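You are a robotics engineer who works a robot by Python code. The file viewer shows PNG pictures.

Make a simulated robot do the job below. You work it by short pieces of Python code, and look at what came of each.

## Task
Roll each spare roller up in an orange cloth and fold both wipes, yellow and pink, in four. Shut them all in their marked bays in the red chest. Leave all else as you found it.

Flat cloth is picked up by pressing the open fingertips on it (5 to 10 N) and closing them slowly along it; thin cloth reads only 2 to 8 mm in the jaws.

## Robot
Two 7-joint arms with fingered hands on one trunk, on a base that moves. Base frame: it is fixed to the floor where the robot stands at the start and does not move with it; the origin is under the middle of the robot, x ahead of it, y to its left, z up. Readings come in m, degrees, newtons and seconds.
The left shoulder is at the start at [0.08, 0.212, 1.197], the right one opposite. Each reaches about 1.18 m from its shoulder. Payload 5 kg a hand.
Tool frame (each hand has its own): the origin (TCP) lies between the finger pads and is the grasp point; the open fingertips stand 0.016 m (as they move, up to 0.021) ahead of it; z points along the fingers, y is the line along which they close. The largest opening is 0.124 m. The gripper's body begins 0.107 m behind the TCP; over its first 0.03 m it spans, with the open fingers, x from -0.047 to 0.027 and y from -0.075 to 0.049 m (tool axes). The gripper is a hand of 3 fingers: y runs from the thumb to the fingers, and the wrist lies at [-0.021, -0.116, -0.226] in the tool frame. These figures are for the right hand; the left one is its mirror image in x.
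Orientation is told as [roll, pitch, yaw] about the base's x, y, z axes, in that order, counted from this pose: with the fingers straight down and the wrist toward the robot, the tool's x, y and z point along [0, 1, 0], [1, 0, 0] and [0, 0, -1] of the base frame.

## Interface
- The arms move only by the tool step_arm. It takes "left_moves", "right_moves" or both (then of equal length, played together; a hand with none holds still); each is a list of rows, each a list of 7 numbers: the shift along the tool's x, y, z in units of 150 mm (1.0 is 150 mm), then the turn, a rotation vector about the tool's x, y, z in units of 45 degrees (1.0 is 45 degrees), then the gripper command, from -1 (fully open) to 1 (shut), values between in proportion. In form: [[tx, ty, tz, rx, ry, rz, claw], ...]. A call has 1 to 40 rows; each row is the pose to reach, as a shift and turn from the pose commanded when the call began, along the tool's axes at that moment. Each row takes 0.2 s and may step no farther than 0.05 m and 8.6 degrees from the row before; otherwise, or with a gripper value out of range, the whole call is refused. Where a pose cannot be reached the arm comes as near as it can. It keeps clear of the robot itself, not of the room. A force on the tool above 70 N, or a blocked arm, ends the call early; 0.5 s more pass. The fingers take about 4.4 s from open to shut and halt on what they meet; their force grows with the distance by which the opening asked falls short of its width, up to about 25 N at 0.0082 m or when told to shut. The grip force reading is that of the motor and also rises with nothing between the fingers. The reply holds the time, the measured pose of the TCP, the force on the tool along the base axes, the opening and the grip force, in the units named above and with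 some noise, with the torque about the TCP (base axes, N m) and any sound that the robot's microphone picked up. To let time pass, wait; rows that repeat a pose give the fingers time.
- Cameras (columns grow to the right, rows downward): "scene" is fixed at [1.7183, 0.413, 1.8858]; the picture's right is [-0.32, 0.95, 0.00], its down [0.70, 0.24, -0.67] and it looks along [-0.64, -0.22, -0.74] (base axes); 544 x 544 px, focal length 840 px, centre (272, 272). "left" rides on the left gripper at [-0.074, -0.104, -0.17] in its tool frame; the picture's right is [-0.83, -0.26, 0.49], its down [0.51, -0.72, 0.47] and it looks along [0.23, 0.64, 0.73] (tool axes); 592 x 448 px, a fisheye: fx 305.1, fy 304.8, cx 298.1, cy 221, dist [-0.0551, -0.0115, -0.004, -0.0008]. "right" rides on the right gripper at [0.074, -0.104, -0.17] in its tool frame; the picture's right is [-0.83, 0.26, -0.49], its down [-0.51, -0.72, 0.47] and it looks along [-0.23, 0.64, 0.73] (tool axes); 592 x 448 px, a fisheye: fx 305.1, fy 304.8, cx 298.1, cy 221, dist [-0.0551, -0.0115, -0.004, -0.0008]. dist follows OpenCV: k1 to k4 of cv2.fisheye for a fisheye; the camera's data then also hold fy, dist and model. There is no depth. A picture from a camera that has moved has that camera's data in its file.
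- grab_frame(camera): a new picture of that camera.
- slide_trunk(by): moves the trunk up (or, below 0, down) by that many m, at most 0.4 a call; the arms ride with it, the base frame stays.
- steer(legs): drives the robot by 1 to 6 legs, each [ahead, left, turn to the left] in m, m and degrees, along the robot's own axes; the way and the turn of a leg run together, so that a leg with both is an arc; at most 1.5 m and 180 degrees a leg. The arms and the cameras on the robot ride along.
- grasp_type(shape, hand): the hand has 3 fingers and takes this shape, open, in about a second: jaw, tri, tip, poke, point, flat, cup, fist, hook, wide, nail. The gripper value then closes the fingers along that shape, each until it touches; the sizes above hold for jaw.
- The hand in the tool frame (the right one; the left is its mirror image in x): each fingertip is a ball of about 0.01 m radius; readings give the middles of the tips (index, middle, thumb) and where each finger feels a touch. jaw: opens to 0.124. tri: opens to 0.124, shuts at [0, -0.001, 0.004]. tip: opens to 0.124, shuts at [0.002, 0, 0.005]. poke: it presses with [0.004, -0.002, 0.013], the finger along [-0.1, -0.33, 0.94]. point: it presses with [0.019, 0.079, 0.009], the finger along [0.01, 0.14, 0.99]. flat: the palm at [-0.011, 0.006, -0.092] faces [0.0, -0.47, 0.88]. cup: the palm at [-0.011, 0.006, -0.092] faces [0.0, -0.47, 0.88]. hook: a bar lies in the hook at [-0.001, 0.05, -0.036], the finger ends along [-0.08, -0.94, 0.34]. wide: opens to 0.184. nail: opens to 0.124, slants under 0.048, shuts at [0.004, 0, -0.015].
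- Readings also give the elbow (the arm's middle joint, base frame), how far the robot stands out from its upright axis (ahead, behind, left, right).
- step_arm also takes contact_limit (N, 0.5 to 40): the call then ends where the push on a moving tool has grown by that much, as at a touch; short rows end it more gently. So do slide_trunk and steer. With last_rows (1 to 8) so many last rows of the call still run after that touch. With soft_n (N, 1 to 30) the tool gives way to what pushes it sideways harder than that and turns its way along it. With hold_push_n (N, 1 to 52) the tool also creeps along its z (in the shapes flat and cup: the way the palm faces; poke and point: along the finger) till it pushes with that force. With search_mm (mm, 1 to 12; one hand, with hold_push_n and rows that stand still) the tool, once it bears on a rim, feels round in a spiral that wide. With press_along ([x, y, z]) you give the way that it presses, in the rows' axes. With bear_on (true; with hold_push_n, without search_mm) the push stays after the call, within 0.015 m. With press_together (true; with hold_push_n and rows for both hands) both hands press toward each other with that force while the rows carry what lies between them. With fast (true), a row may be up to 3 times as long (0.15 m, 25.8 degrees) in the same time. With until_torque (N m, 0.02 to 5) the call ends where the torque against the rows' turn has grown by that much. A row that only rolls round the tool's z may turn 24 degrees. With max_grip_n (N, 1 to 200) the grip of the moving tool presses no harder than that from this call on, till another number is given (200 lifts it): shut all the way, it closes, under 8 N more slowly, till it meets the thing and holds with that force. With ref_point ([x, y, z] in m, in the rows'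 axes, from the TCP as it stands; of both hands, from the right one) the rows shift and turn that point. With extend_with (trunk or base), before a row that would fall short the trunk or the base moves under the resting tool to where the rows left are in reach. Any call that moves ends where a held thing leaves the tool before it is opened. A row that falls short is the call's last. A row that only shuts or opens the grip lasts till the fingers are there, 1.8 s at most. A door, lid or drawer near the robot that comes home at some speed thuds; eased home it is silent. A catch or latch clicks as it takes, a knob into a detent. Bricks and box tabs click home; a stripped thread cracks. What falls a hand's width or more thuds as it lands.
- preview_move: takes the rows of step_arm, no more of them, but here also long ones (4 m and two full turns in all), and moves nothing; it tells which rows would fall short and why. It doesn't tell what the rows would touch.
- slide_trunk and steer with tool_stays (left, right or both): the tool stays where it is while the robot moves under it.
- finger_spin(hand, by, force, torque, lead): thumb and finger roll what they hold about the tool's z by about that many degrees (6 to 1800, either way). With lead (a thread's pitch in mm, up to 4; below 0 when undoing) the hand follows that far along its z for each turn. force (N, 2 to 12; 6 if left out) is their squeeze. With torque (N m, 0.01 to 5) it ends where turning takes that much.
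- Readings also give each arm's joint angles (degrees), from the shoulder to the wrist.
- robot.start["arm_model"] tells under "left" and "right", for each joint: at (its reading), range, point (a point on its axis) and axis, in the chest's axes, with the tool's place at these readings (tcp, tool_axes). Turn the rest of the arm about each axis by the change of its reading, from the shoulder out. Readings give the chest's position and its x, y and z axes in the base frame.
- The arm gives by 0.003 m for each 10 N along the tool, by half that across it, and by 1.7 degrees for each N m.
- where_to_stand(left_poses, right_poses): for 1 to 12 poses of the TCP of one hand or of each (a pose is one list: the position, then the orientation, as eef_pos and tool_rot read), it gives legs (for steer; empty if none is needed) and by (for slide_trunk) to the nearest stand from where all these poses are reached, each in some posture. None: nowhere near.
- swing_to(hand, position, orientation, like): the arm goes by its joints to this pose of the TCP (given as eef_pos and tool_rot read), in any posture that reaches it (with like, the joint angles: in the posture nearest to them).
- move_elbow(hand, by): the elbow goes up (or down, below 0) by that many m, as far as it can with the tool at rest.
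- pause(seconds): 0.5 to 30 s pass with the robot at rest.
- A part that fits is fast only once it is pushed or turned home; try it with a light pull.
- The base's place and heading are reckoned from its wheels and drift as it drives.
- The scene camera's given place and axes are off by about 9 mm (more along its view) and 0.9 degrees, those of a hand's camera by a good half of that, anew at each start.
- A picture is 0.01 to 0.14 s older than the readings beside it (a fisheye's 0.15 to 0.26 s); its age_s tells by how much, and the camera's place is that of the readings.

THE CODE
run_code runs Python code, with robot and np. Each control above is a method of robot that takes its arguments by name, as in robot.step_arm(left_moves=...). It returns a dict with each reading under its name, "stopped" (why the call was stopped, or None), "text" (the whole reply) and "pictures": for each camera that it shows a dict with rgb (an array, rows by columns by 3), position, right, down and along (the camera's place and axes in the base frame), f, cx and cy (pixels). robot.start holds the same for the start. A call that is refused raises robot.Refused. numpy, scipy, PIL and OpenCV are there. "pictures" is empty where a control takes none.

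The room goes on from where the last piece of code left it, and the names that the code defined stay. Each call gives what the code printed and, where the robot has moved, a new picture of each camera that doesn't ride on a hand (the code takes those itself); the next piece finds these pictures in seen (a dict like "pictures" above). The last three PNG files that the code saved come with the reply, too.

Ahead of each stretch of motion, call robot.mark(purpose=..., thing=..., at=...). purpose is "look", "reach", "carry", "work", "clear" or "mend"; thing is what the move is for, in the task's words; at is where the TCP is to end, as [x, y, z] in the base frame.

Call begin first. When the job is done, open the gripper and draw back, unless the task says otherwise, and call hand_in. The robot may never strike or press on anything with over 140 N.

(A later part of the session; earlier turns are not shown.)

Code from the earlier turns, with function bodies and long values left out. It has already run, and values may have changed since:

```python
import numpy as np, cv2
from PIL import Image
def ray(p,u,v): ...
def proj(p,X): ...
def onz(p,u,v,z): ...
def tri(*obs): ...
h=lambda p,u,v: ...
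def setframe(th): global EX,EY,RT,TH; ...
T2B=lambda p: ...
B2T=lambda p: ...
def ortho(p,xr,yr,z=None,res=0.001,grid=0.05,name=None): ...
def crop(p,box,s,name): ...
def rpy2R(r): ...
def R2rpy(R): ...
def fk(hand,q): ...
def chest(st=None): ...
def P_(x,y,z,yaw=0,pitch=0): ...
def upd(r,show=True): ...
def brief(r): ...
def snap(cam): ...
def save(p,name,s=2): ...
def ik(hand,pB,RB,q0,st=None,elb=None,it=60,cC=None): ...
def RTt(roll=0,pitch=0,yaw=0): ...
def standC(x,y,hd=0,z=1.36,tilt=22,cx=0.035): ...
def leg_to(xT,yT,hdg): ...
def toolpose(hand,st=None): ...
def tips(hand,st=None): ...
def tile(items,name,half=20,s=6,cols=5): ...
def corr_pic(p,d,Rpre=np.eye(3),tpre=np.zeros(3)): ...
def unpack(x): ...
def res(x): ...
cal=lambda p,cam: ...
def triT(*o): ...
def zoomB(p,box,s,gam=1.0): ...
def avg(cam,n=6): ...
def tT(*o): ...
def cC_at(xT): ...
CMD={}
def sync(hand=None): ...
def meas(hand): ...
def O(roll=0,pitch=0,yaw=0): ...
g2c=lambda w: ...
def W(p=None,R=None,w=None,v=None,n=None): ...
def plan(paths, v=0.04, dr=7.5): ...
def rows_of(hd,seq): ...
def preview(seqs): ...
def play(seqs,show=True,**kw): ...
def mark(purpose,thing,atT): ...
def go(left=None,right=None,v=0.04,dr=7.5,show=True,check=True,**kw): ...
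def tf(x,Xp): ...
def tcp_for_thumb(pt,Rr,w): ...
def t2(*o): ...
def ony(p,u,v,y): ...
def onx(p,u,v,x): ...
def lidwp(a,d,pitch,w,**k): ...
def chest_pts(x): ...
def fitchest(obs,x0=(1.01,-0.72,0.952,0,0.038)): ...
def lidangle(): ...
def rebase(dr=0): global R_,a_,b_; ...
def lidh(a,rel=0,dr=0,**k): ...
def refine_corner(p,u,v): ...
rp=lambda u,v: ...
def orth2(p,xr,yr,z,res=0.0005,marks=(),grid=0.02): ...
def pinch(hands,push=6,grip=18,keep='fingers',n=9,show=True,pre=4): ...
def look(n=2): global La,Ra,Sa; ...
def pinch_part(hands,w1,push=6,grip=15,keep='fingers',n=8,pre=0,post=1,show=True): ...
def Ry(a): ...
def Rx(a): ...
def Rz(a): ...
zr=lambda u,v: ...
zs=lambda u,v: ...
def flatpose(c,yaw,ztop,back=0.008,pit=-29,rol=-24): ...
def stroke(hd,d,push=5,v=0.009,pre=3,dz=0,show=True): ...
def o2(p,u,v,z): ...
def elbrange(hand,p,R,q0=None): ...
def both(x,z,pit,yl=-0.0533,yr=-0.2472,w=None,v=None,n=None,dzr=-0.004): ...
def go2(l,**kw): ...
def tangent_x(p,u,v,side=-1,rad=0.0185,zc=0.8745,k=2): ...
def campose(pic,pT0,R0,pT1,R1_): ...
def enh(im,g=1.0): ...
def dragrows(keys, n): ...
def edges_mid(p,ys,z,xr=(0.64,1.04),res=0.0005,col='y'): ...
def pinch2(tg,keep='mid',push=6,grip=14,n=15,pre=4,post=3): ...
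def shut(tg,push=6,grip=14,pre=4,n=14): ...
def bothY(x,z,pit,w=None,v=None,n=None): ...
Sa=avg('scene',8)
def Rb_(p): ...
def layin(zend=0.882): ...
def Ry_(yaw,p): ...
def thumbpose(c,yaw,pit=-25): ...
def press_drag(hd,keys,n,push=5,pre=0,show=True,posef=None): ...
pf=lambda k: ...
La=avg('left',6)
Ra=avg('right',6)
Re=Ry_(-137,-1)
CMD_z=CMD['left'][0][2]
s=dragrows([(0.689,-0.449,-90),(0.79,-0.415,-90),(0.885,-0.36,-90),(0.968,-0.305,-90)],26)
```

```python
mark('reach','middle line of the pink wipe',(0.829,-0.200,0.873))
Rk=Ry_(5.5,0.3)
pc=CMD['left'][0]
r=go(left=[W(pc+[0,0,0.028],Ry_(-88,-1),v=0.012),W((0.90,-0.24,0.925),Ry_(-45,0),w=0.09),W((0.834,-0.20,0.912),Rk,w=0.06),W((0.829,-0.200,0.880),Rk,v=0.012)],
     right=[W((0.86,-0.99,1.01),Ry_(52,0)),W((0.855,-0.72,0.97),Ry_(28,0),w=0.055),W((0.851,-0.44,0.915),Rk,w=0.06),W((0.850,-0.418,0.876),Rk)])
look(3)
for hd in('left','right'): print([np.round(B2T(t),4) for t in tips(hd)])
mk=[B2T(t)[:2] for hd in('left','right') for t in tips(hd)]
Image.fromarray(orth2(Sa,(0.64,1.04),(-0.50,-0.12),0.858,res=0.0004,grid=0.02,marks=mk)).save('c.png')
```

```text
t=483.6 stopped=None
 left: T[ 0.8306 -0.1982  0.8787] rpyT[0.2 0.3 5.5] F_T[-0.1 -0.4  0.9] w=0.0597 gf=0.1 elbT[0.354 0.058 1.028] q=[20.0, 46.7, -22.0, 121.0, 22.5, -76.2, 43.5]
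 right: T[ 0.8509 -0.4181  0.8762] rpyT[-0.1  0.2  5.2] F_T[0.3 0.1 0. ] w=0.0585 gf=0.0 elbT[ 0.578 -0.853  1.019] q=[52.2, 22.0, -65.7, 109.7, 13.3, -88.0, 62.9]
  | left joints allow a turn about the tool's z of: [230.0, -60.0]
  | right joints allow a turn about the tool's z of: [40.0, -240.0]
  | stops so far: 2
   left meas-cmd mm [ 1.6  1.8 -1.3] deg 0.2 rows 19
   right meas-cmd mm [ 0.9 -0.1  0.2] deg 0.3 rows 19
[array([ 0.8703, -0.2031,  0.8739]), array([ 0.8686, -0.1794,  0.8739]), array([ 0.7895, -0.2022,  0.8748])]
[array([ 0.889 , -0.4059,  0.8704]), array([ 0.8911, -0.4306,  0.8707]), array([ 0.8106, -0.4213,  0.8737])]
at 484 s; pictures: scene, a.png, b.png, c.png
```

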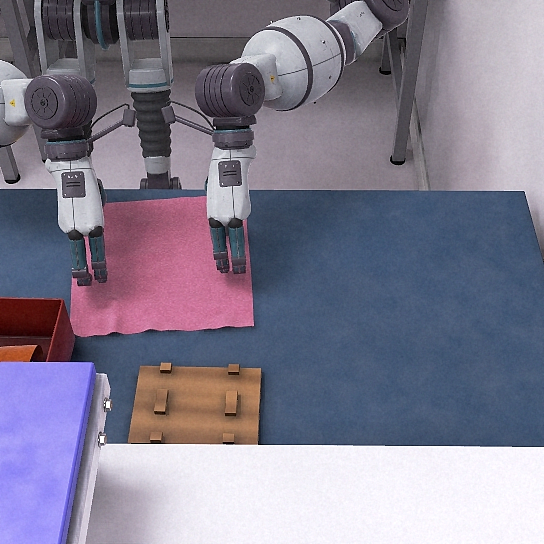

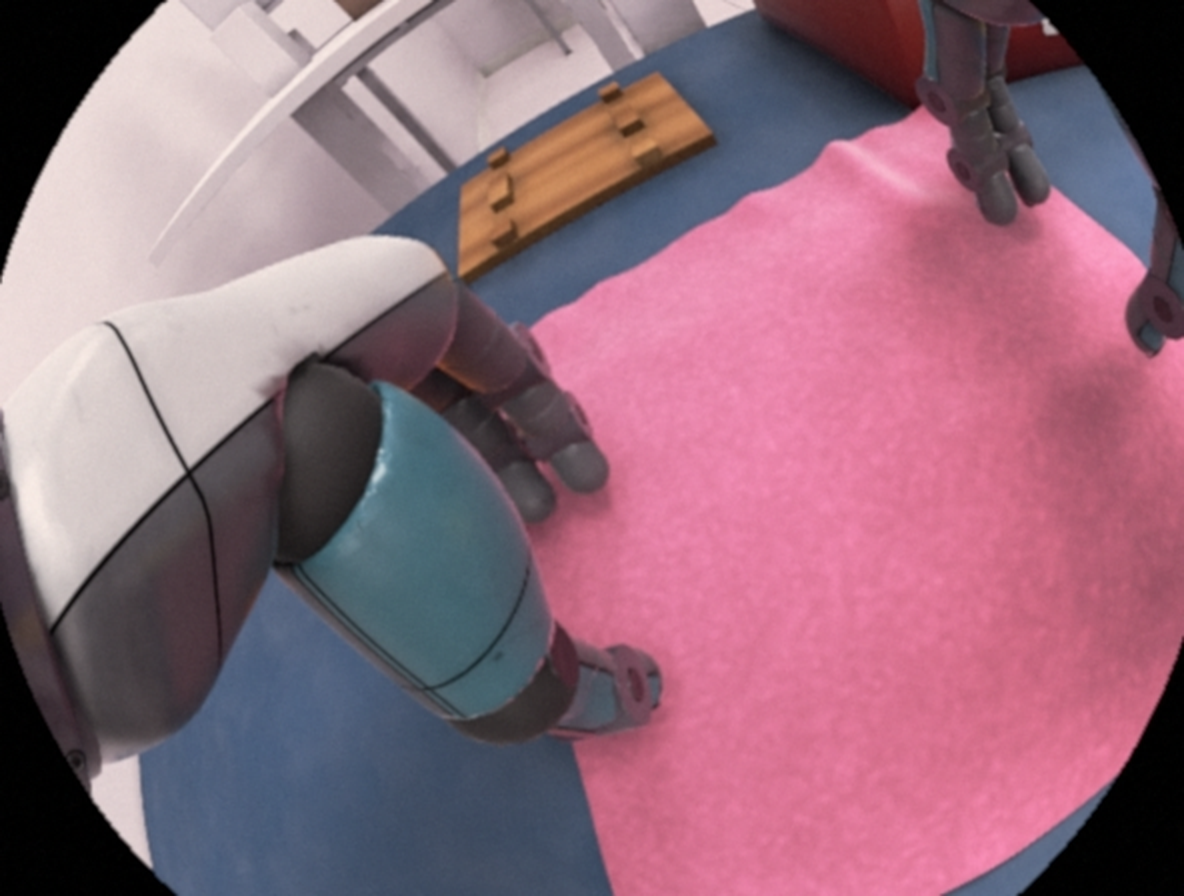

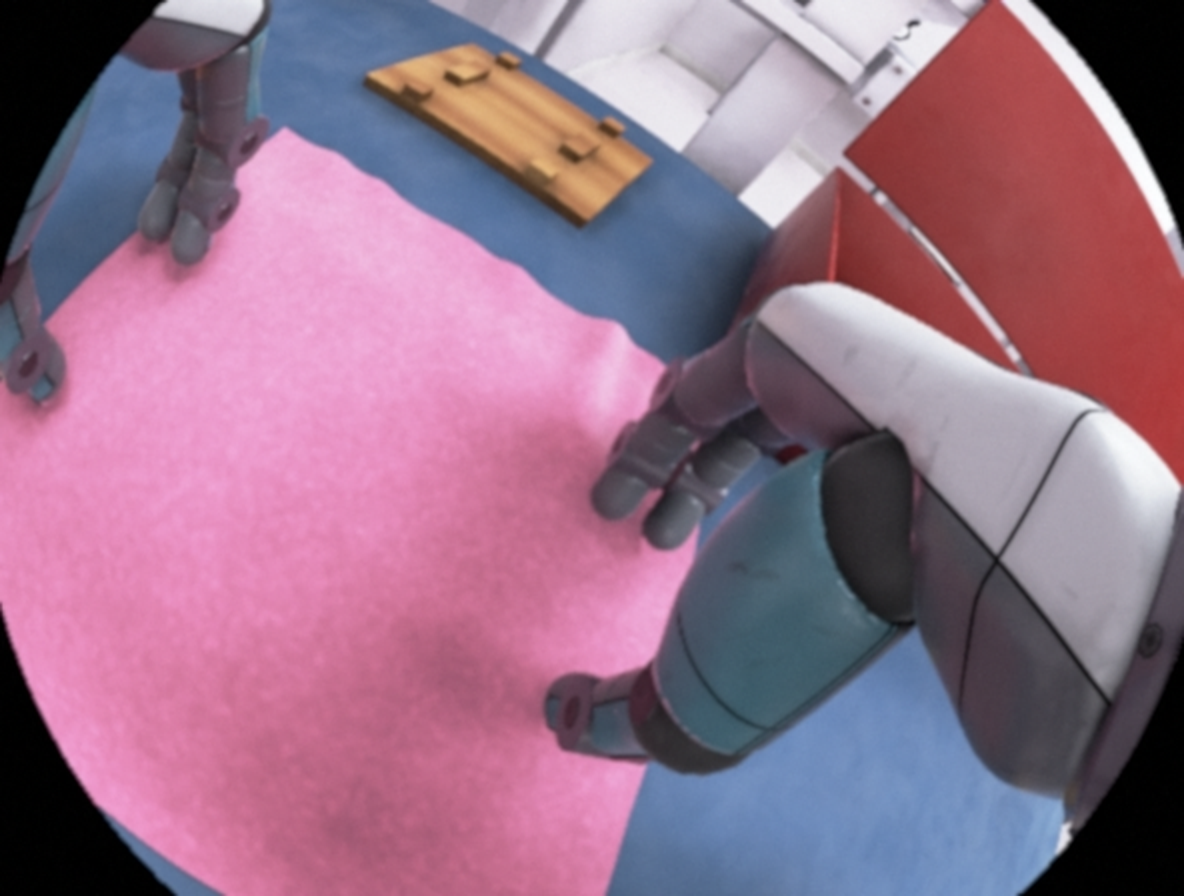

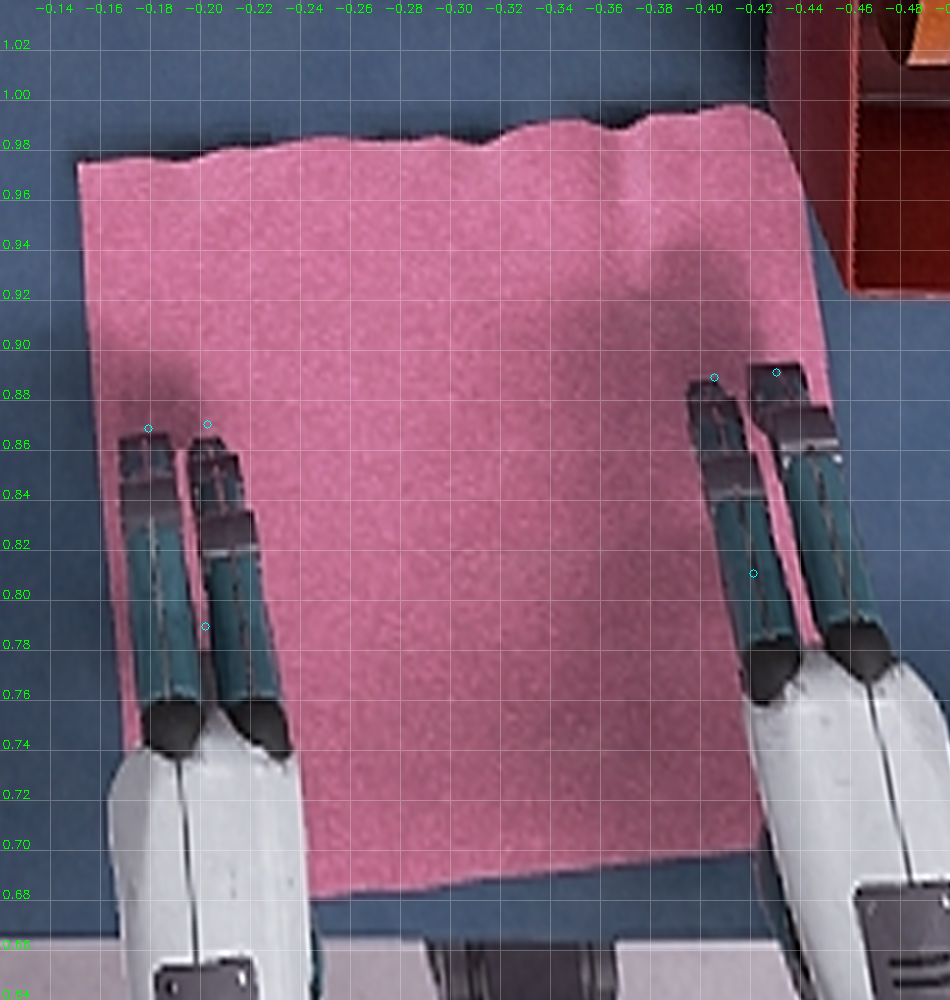

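```python
mark('work','pink wipe',(0.828,-0.200,0.869))
r=shut({'left':((0.828,-0.200,0.873),Rk),'right':((0.849,-0.418,0.869),Rk)},pre=5,n=14)
look()
Image.fromarray(orth2(Sa,(0.64,1.04),(-0.50,-0.12),0.858,res=0.0004,grid=0.02)).save('c.png')
```

```text
t=490.2 stopped=None
 left: T[ 0.8288 -0.1983  0.8693] rpyT[0.2 0.2 5.5] F_T[0.  0.  6.2] w=0.0 gf=14.3 elbT[0.35  0.056 1.025] q=[19.3, 46.4, -22.2, 120.5, 21.7, -75.2, 43.5]
 right: T[ 0.8495 -0.4171  0.8656] rpyT[0.1 0.3 5.2] F_T[-1.   1.5  6. ] w=0.0 gf=14.6 elbT[ 0.573 -0.853  1.014] q=[51.5, 21.9, -65.9, 108.9, 12.6, -86.9, 62.9]
  | left_mean force: [0.17, -0.24, 5.93]
  | right_mean force: [-0.41, 0.64, 5.81]
  | right_touch: [-, -, [0.003, -0.0179, 0.017]]
  | left joints allow a turn about the tool's z of: [230.0, -60.0]
  | right joints allow a turn about the tool's z of: [70.0, -240.0]
  | stops so far: 2
   left meas-cmd mm [0. 0. 0.] deg 0.0 rows 19
   right meas-cmd mm [0. 0. 0.] deg 0.0 rows 19
at 491 s; pictures: scene, a.png, b.png, c.png
```

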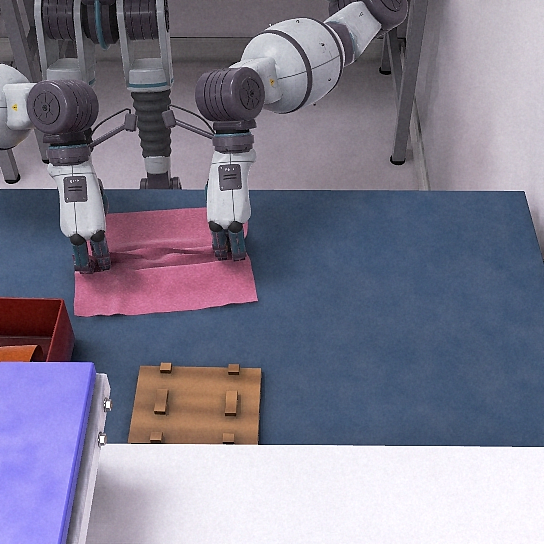

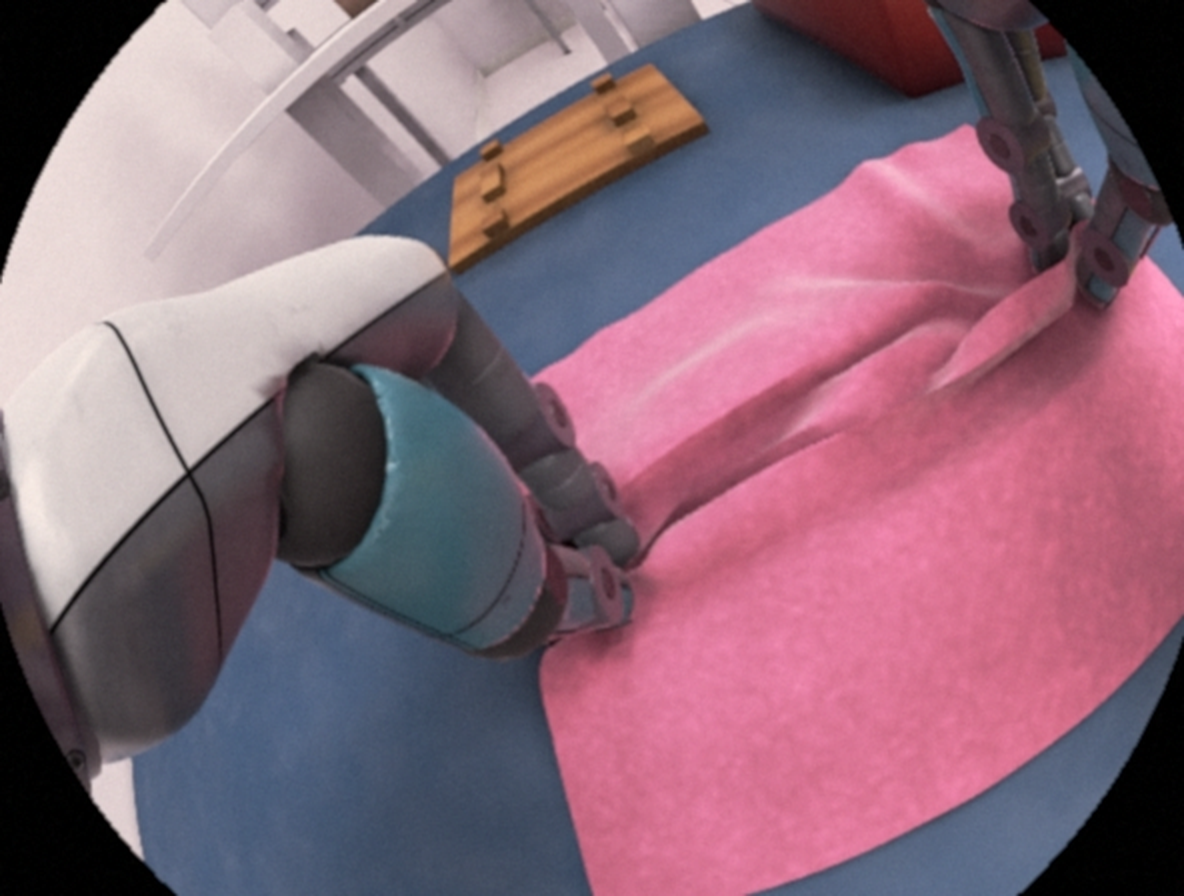

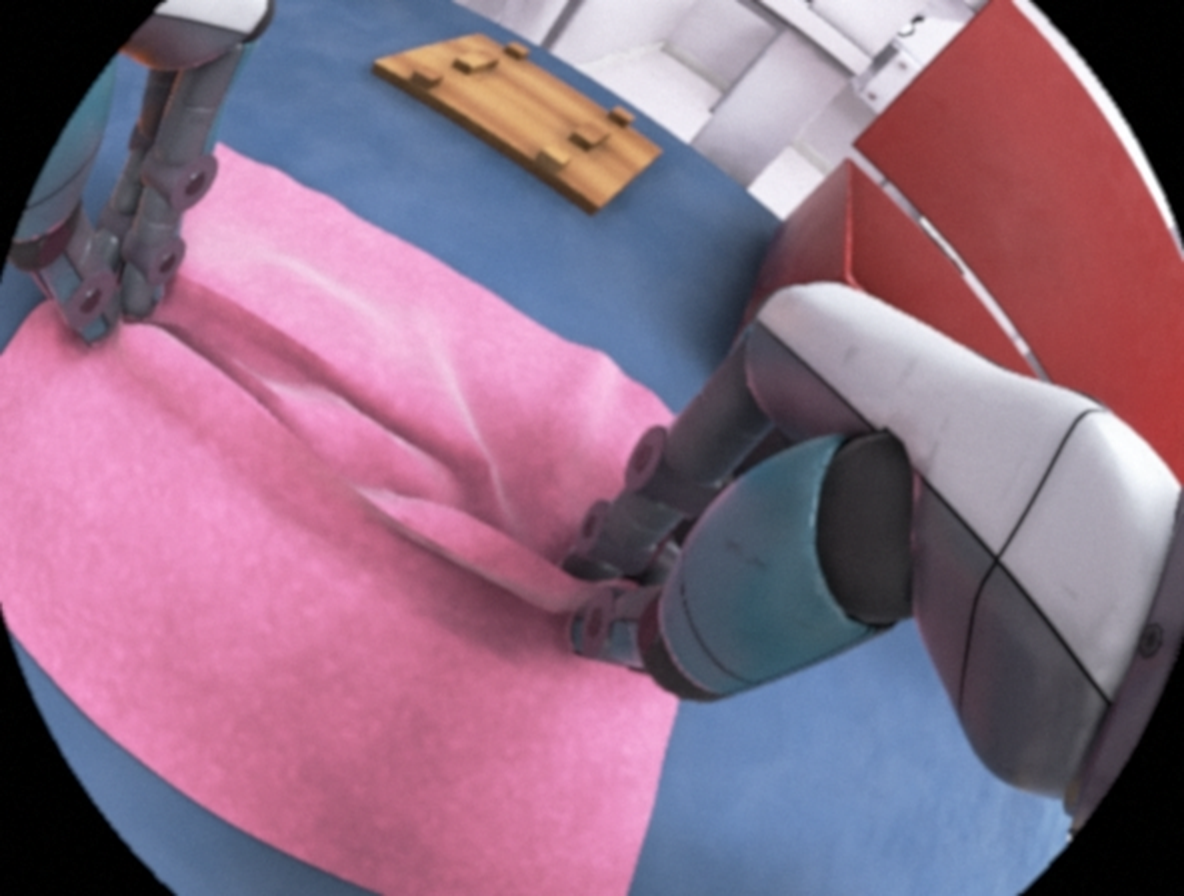

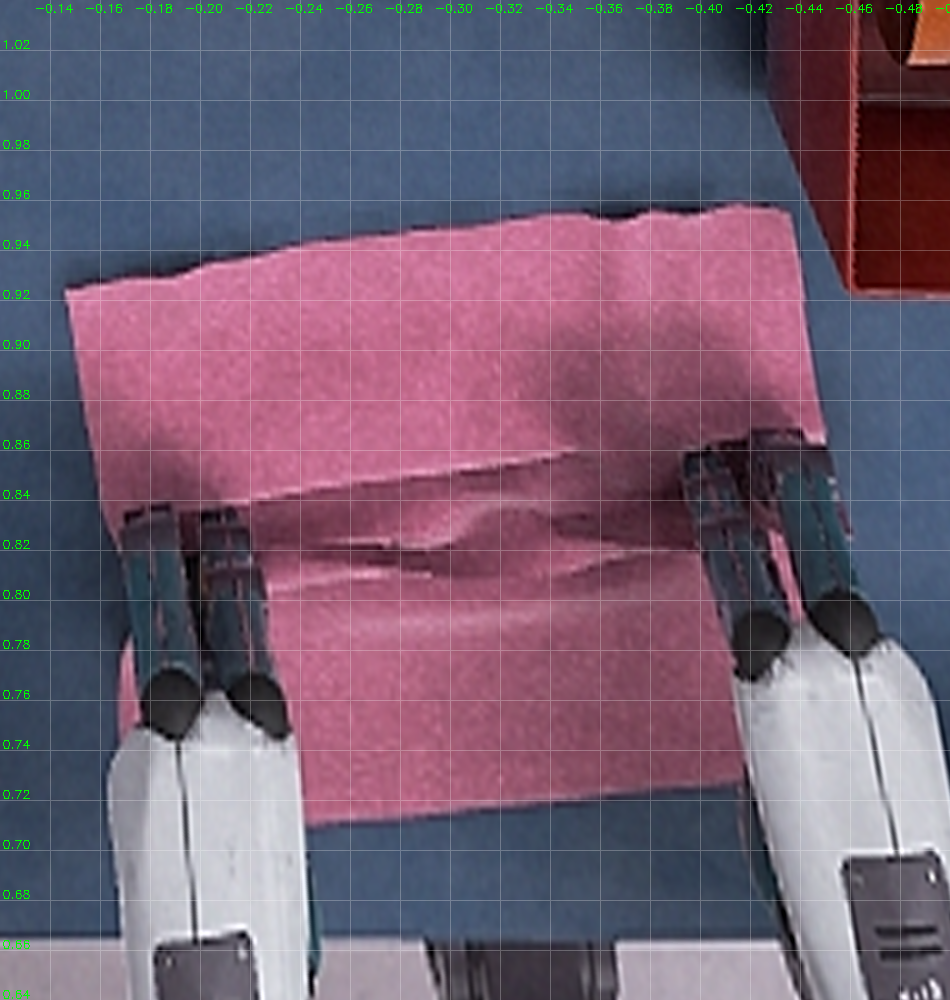

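```python
import inspect
look(3)
```

```text
at 492 s; pictures: a.png, b.png
```

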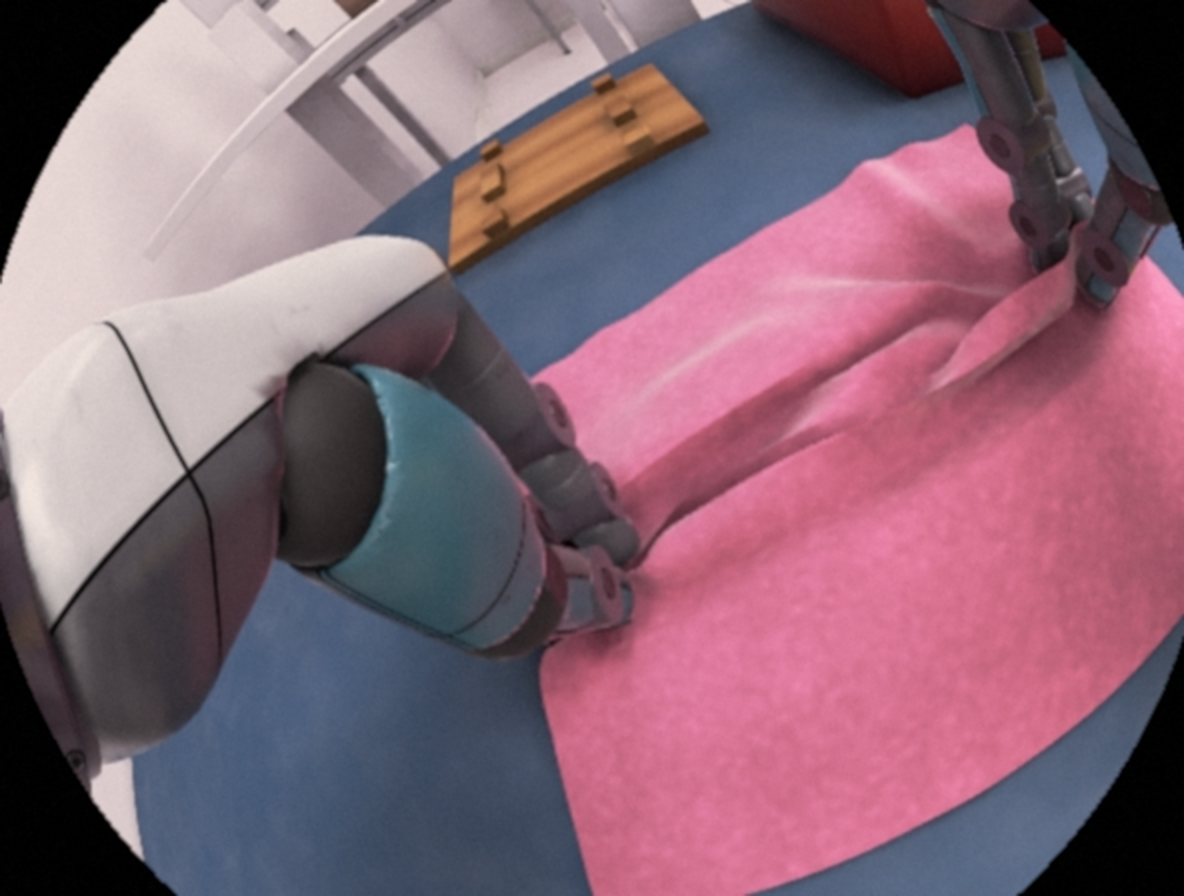

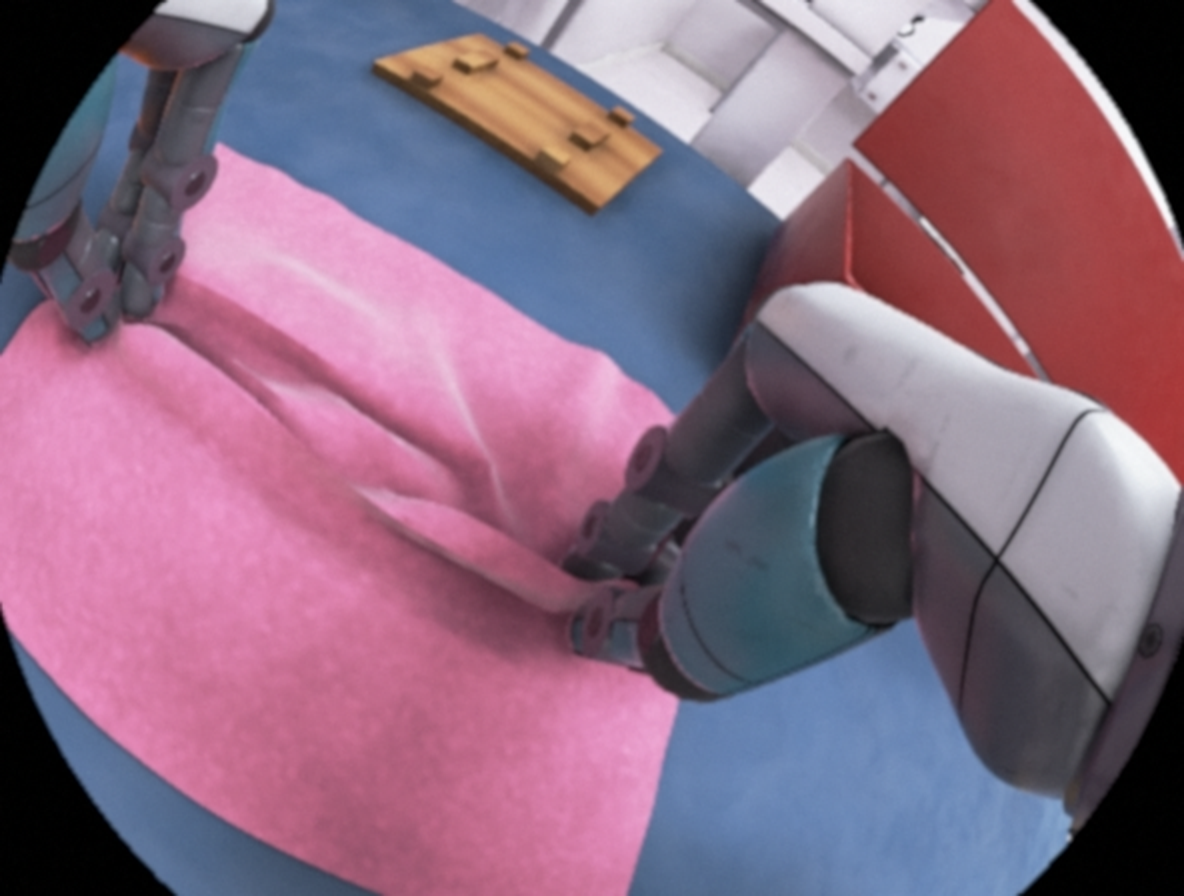

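```python
sync()
pl,Rl=CMD['left'];pr,Rr_=CMD['right']
mark('work','pink wipe',(0.853,-0.30,1.0))
r=go(left=[W(pl+[0,0,0.012],None,v=0.006),W(pl+[0.001,0,0.035],None,v=0.012)],right=[W(pr+[0,0,0.012],None,v=0.006),W(pr+[0.001,0,0.035],None,v=0.012)],max_grip_n=14)
look(2)
```

```text
t=493.9 stopped=None
 left: T[ 0.83   -0.1982  0.9021] rpyT[0.2 0.2 5.5] F_T[-0.2 -0.4  0.6] w=0.0 gf=14.0 elbT[0.361 0.06  1.033] q=[21.2, 47.1, -21.1, 122.8, 24.1, -78.7, 43.4]
 right: T[ 0.8509 -0.4172  0.8979] rpyT[-0.1  0.2  5.2] F_T[ 0.2  0.3 -0.4] w=0.0 gf=14.3 elbT[ 0.582 -0.85   1.022] q=[52.8, 21.5, -64.3, 111.2, 14.1, -90.3, 62.0]
  | left joints allow a turn about the tool's z of: [230.0, -50.0]
  | right joints allow a turn about the tool's z of: [40.0, -240.0]
  | stops so far: 2
   left meas-cmd mm [ 0.3  0.1 -2.2] deg 0.0 rows 4
   right meas-cmd mm [ 0.5 -0.  -2.7] deg 0.2 rows 4
at 494 s; pictures: scene, a.png, b.png
```

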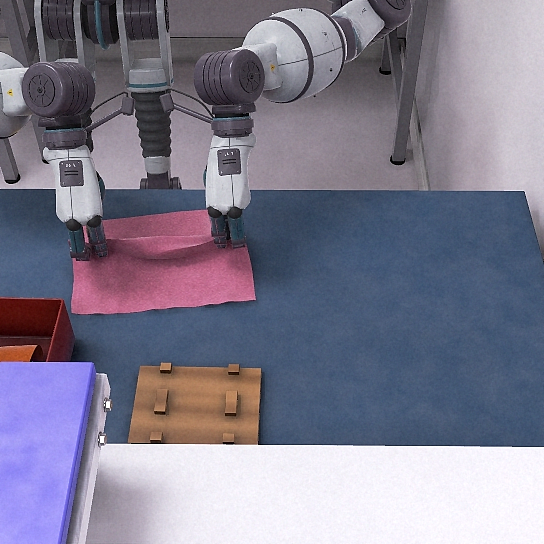

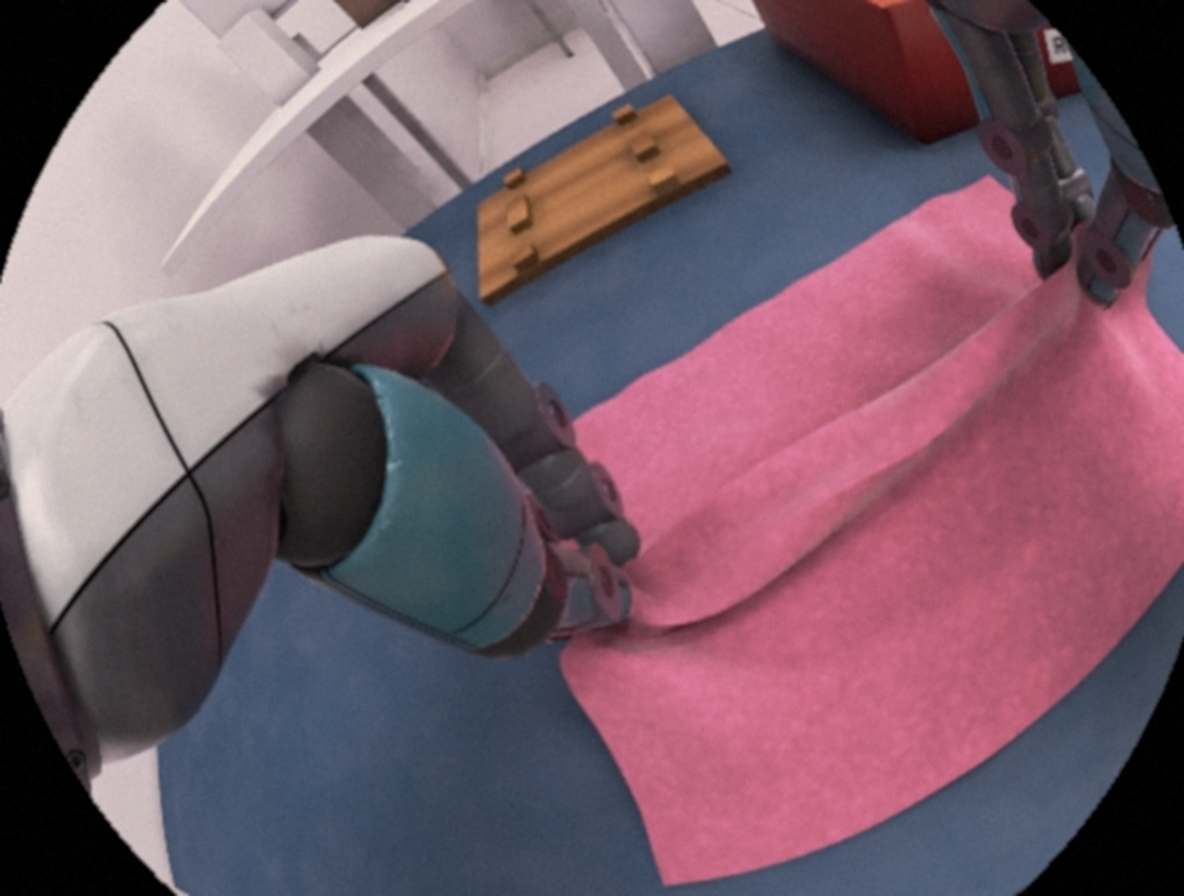

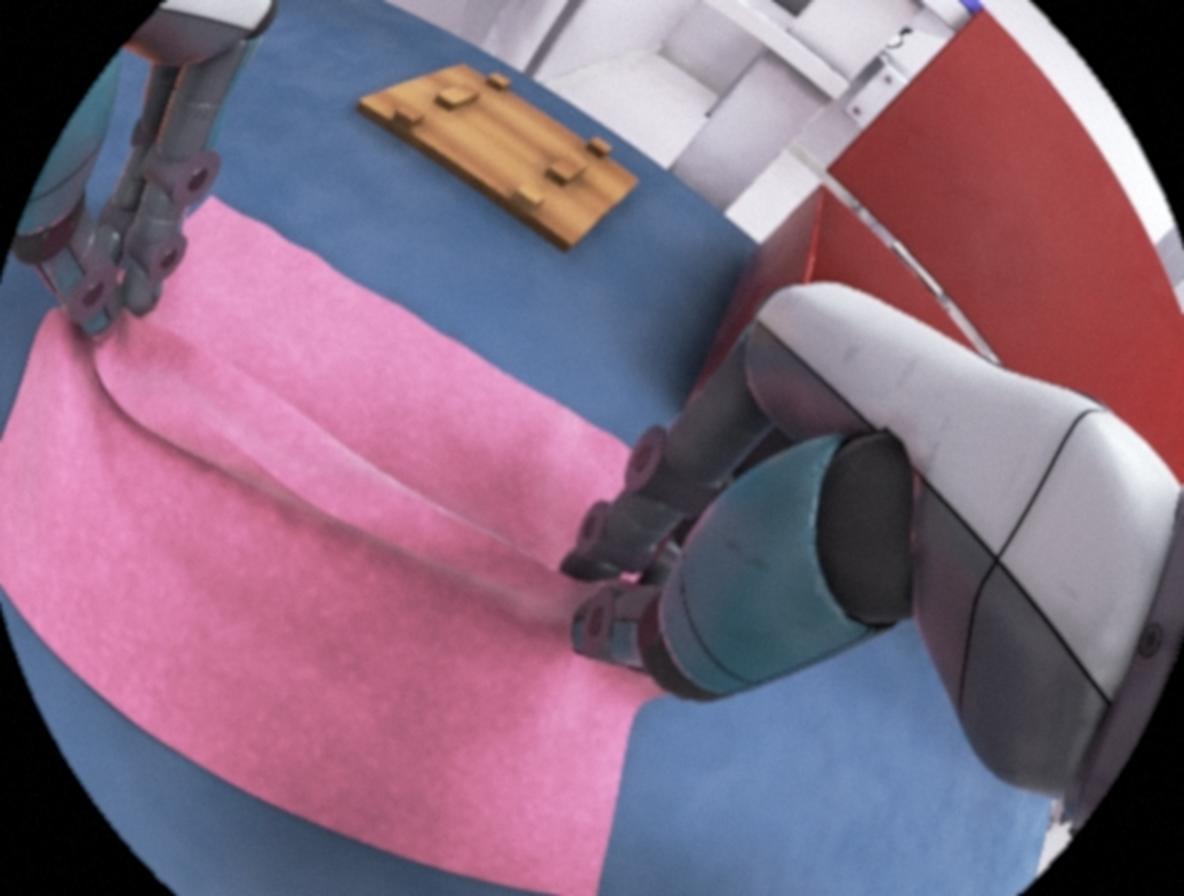

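```python
r=go(left=[W((0.838,-0.197,0.95),O(0,0.3,3),v=0.016),W((0.853,-0.196,1.0),O(0,0,0),v=0.016)],right=[W((0.851,-0.4172,0.946),O(0,0.3,3),v=0.016),W((0.854,-0.4168,0.996),O(0,0,0),v=0.016)],max_grip_n=14)
look(3)
```

```text
t=495.8 stopped=None
 left: T[ 0.8531 -0.1957  0.997 ] rpyT[-0.1  0.5 -0. ] F_T[-0.1 -0.7  0.4] w=0.0 gf=14.0 elbT[0.408 0.073 1.064] q=[30.5, 49.2, -18.9, 124.1, 35.5, -84.9, 37.2]
 right: T[ 0.8547 -0.4173  0.9925] rpyT[0.  0.2 0.2] F_T[ 0.4  0.4 -0.3] w=0.0 gf=14.6 elbT[ 0.617 -0.829  1.047] q=[57.7, 18.6, -59.9, 115.2, 17.5, -102.5, 63.9]
  | left joints allow a turn about the tool's z of: [220.0, -50.0]
  | right joints allow a turn about the tool's z of: [20.0, -250.0]
  | stops so far: 2
   left meas-cmd mm [ 0.1  0.3 -3. ] deg 0.5 rows 7
   right meas-cmd mm [ 0.7 -0.5 -3.5] deg 0.3 rows 7
at 497 s; pictures: scene, a.png, b.png
```

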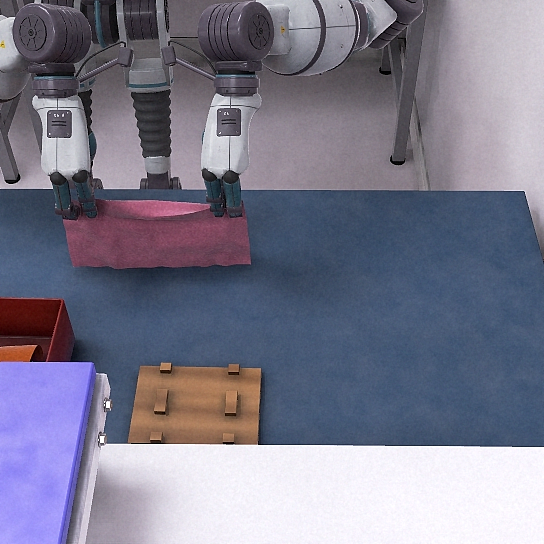

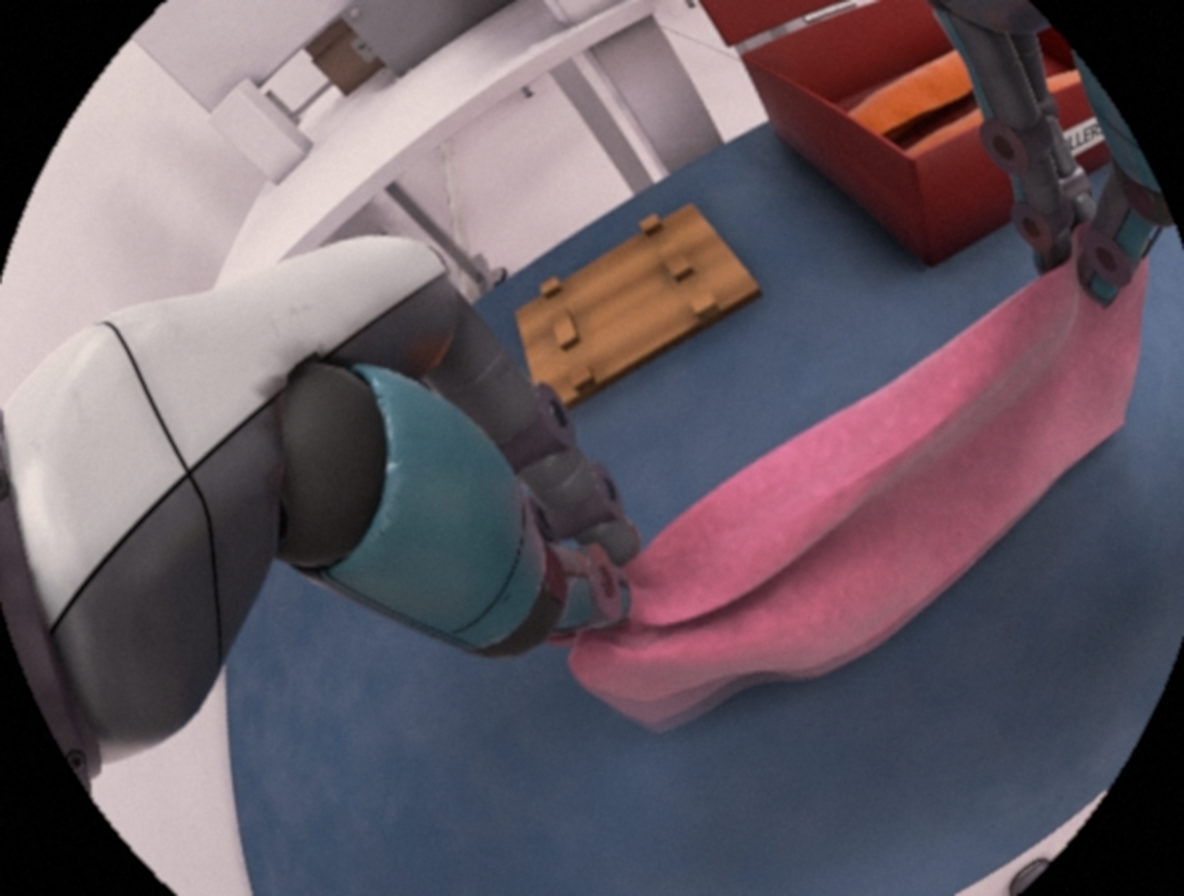

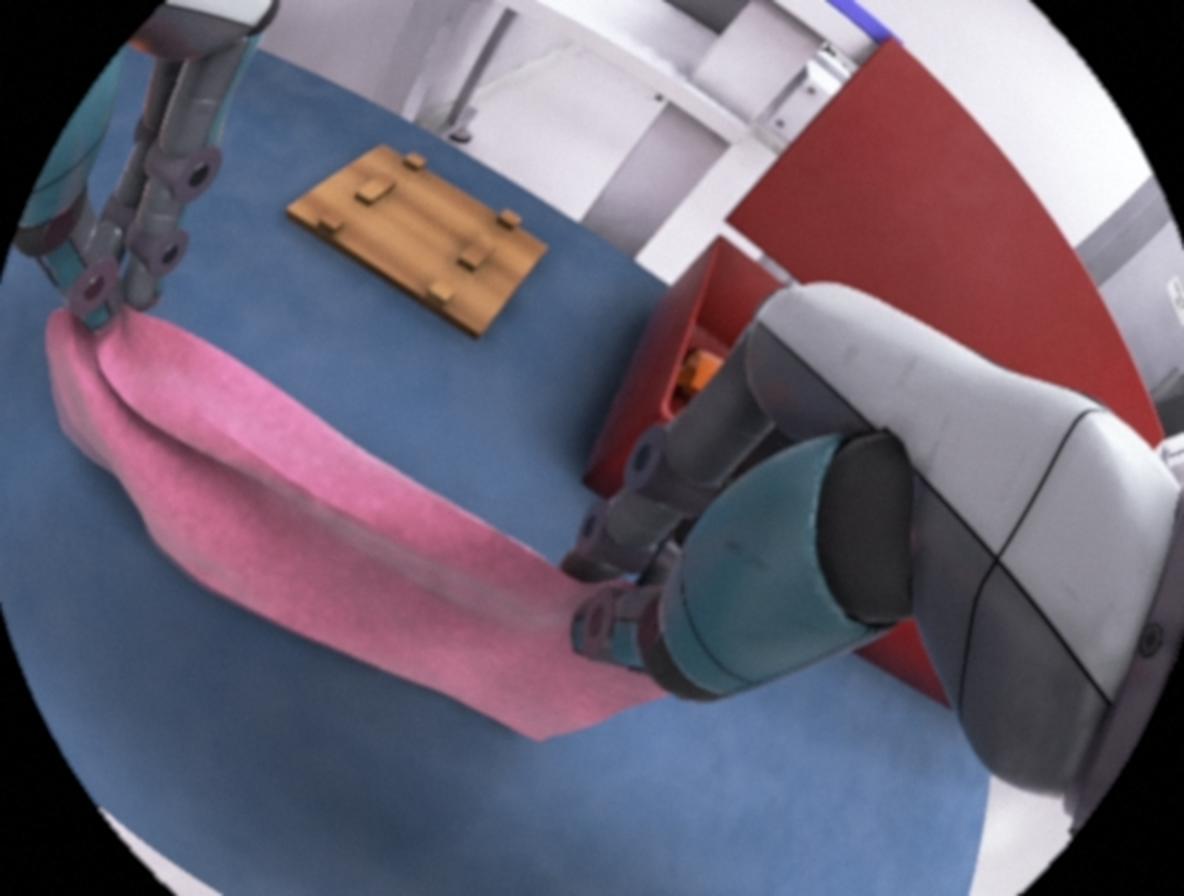

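```python
from PIL import Image
im=Image.fromarray(np.clip(Sa['rgb'],0,255).astype('uint8')).crop((40,160,280,290)).resize((1200,650),Image.BICUBIC);im.save('c.png')
```

```text
at 497 s; pictures: c.png
```

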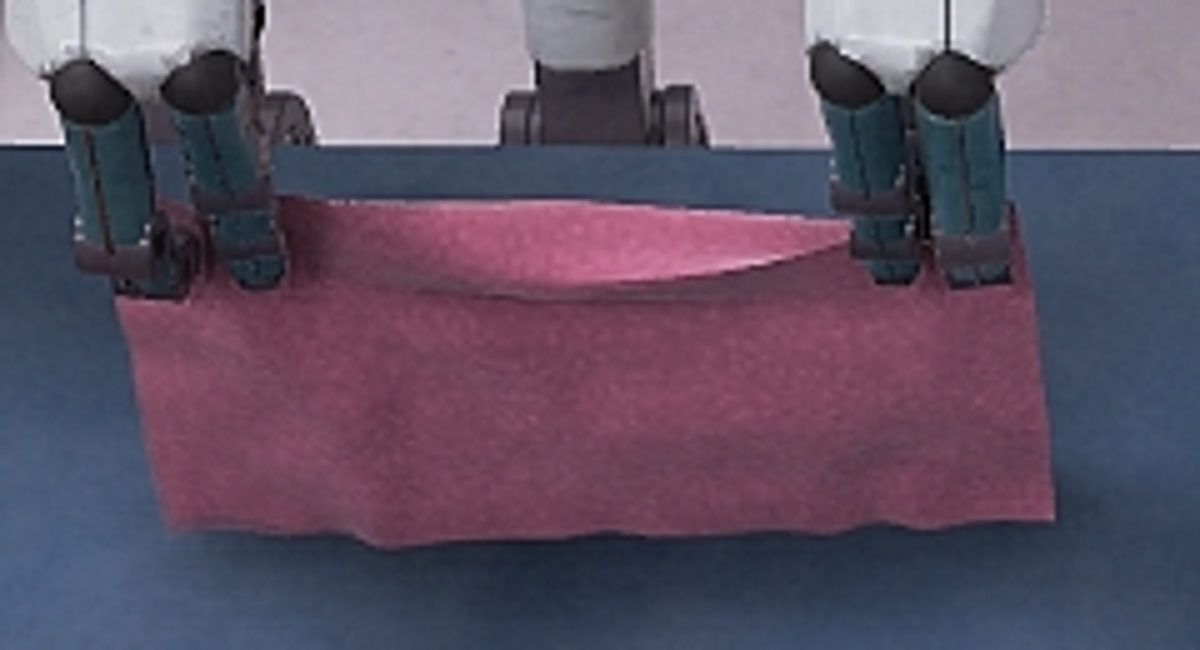

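```python
print(t2((La,1123,421),(Ra,540,740)))
print(t2((La,660,732),(Ra,110,470)))
for u,v in[(40+165/5,160+528/5),(40+1055/5,160+520/5),(40+600/5,160+535/5)]:
    print([np.round(B2T(onz(Sa,u,v,z)),3) for z in(0.856,0.87,0.885)])
```

```text
(array([ 0.8254, -0.4642,  0.8576]), [0.0015, 0.0015])
(array([ 0.8937, -0.0209,  0.5327]), [0.0052, 0.0052])
[array([ 0.85 , -0.455,  0.856]), array([ 0.862, -0.451,  0.87 ]), array([ 0.875, -0.446,  0.885])]
[array([ 0.844, -0.159,  0.856]), array([ 0.857, -0.158,  0.87 ]), array([ 0.87 , -0.157,  0.885])]
[array([ 0.852, -0.31 ,  0.856]), array([ 0.864, -0.307,  0.87 ]), array([ 0.878, -0.304,  0.885])]
at 497 s; pictures: none, as the robot has not moved
```

```python
def bothP(x,z,pit,**k): return both(x,z,pit,yl=-0.1955,yr=-0.4173,**k)
mark('work','pink wipe',(0.718,-0.306,0.89))
r=go2([bothP(0.835,0.983,-4,v=0.012),bothP(0.79,0.94,-15,v=0.014),bothP(0.745,0.903,-26,v=0.014),bothP(0.718,0.890,-30,v=0.01)],max_grip_n=14)
look(3)
```

```text
t=500.9 stopped=None
 left: T[ 0.7176 -0.1956  0.8883] rpyT[ -0.1 -29.6  -0.2] F_T[-0.1 -1.4  1.1] w=0.0 gf=13.4 elbT[0.113 0.031 1.031] q=[-19.9, 40.8, -3.2, 135.3, -13.9, -39.5, 51.0]
 right: T[ 0.7191 -0.418   0.8833] rpyT[  0.1 -29.9   0.3] F_T[-0.   0.5 -0.9] w=0.0 gf=13.6 elbT[ 0.504 -0.881  0.976] q=[43.1, 25.9, -86.3, 125.4, -34.5, -95.5, 81.8]
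  | left joints allow a turn about the tool's z of: [60.0, -60.0]
  | right joints allow a turn about the tool's z of: [80.0, -140.0]
  | stops so far: 2
   left meas-cmd mm [-0.4 -0.1 -1.7] deg 0.5 rows 14
   right meas-cmd mm [ 0.1 -0.7 -2.7] deg 0.4 rows 14
at 503 s; pictures: scene, a.png, b.png
```

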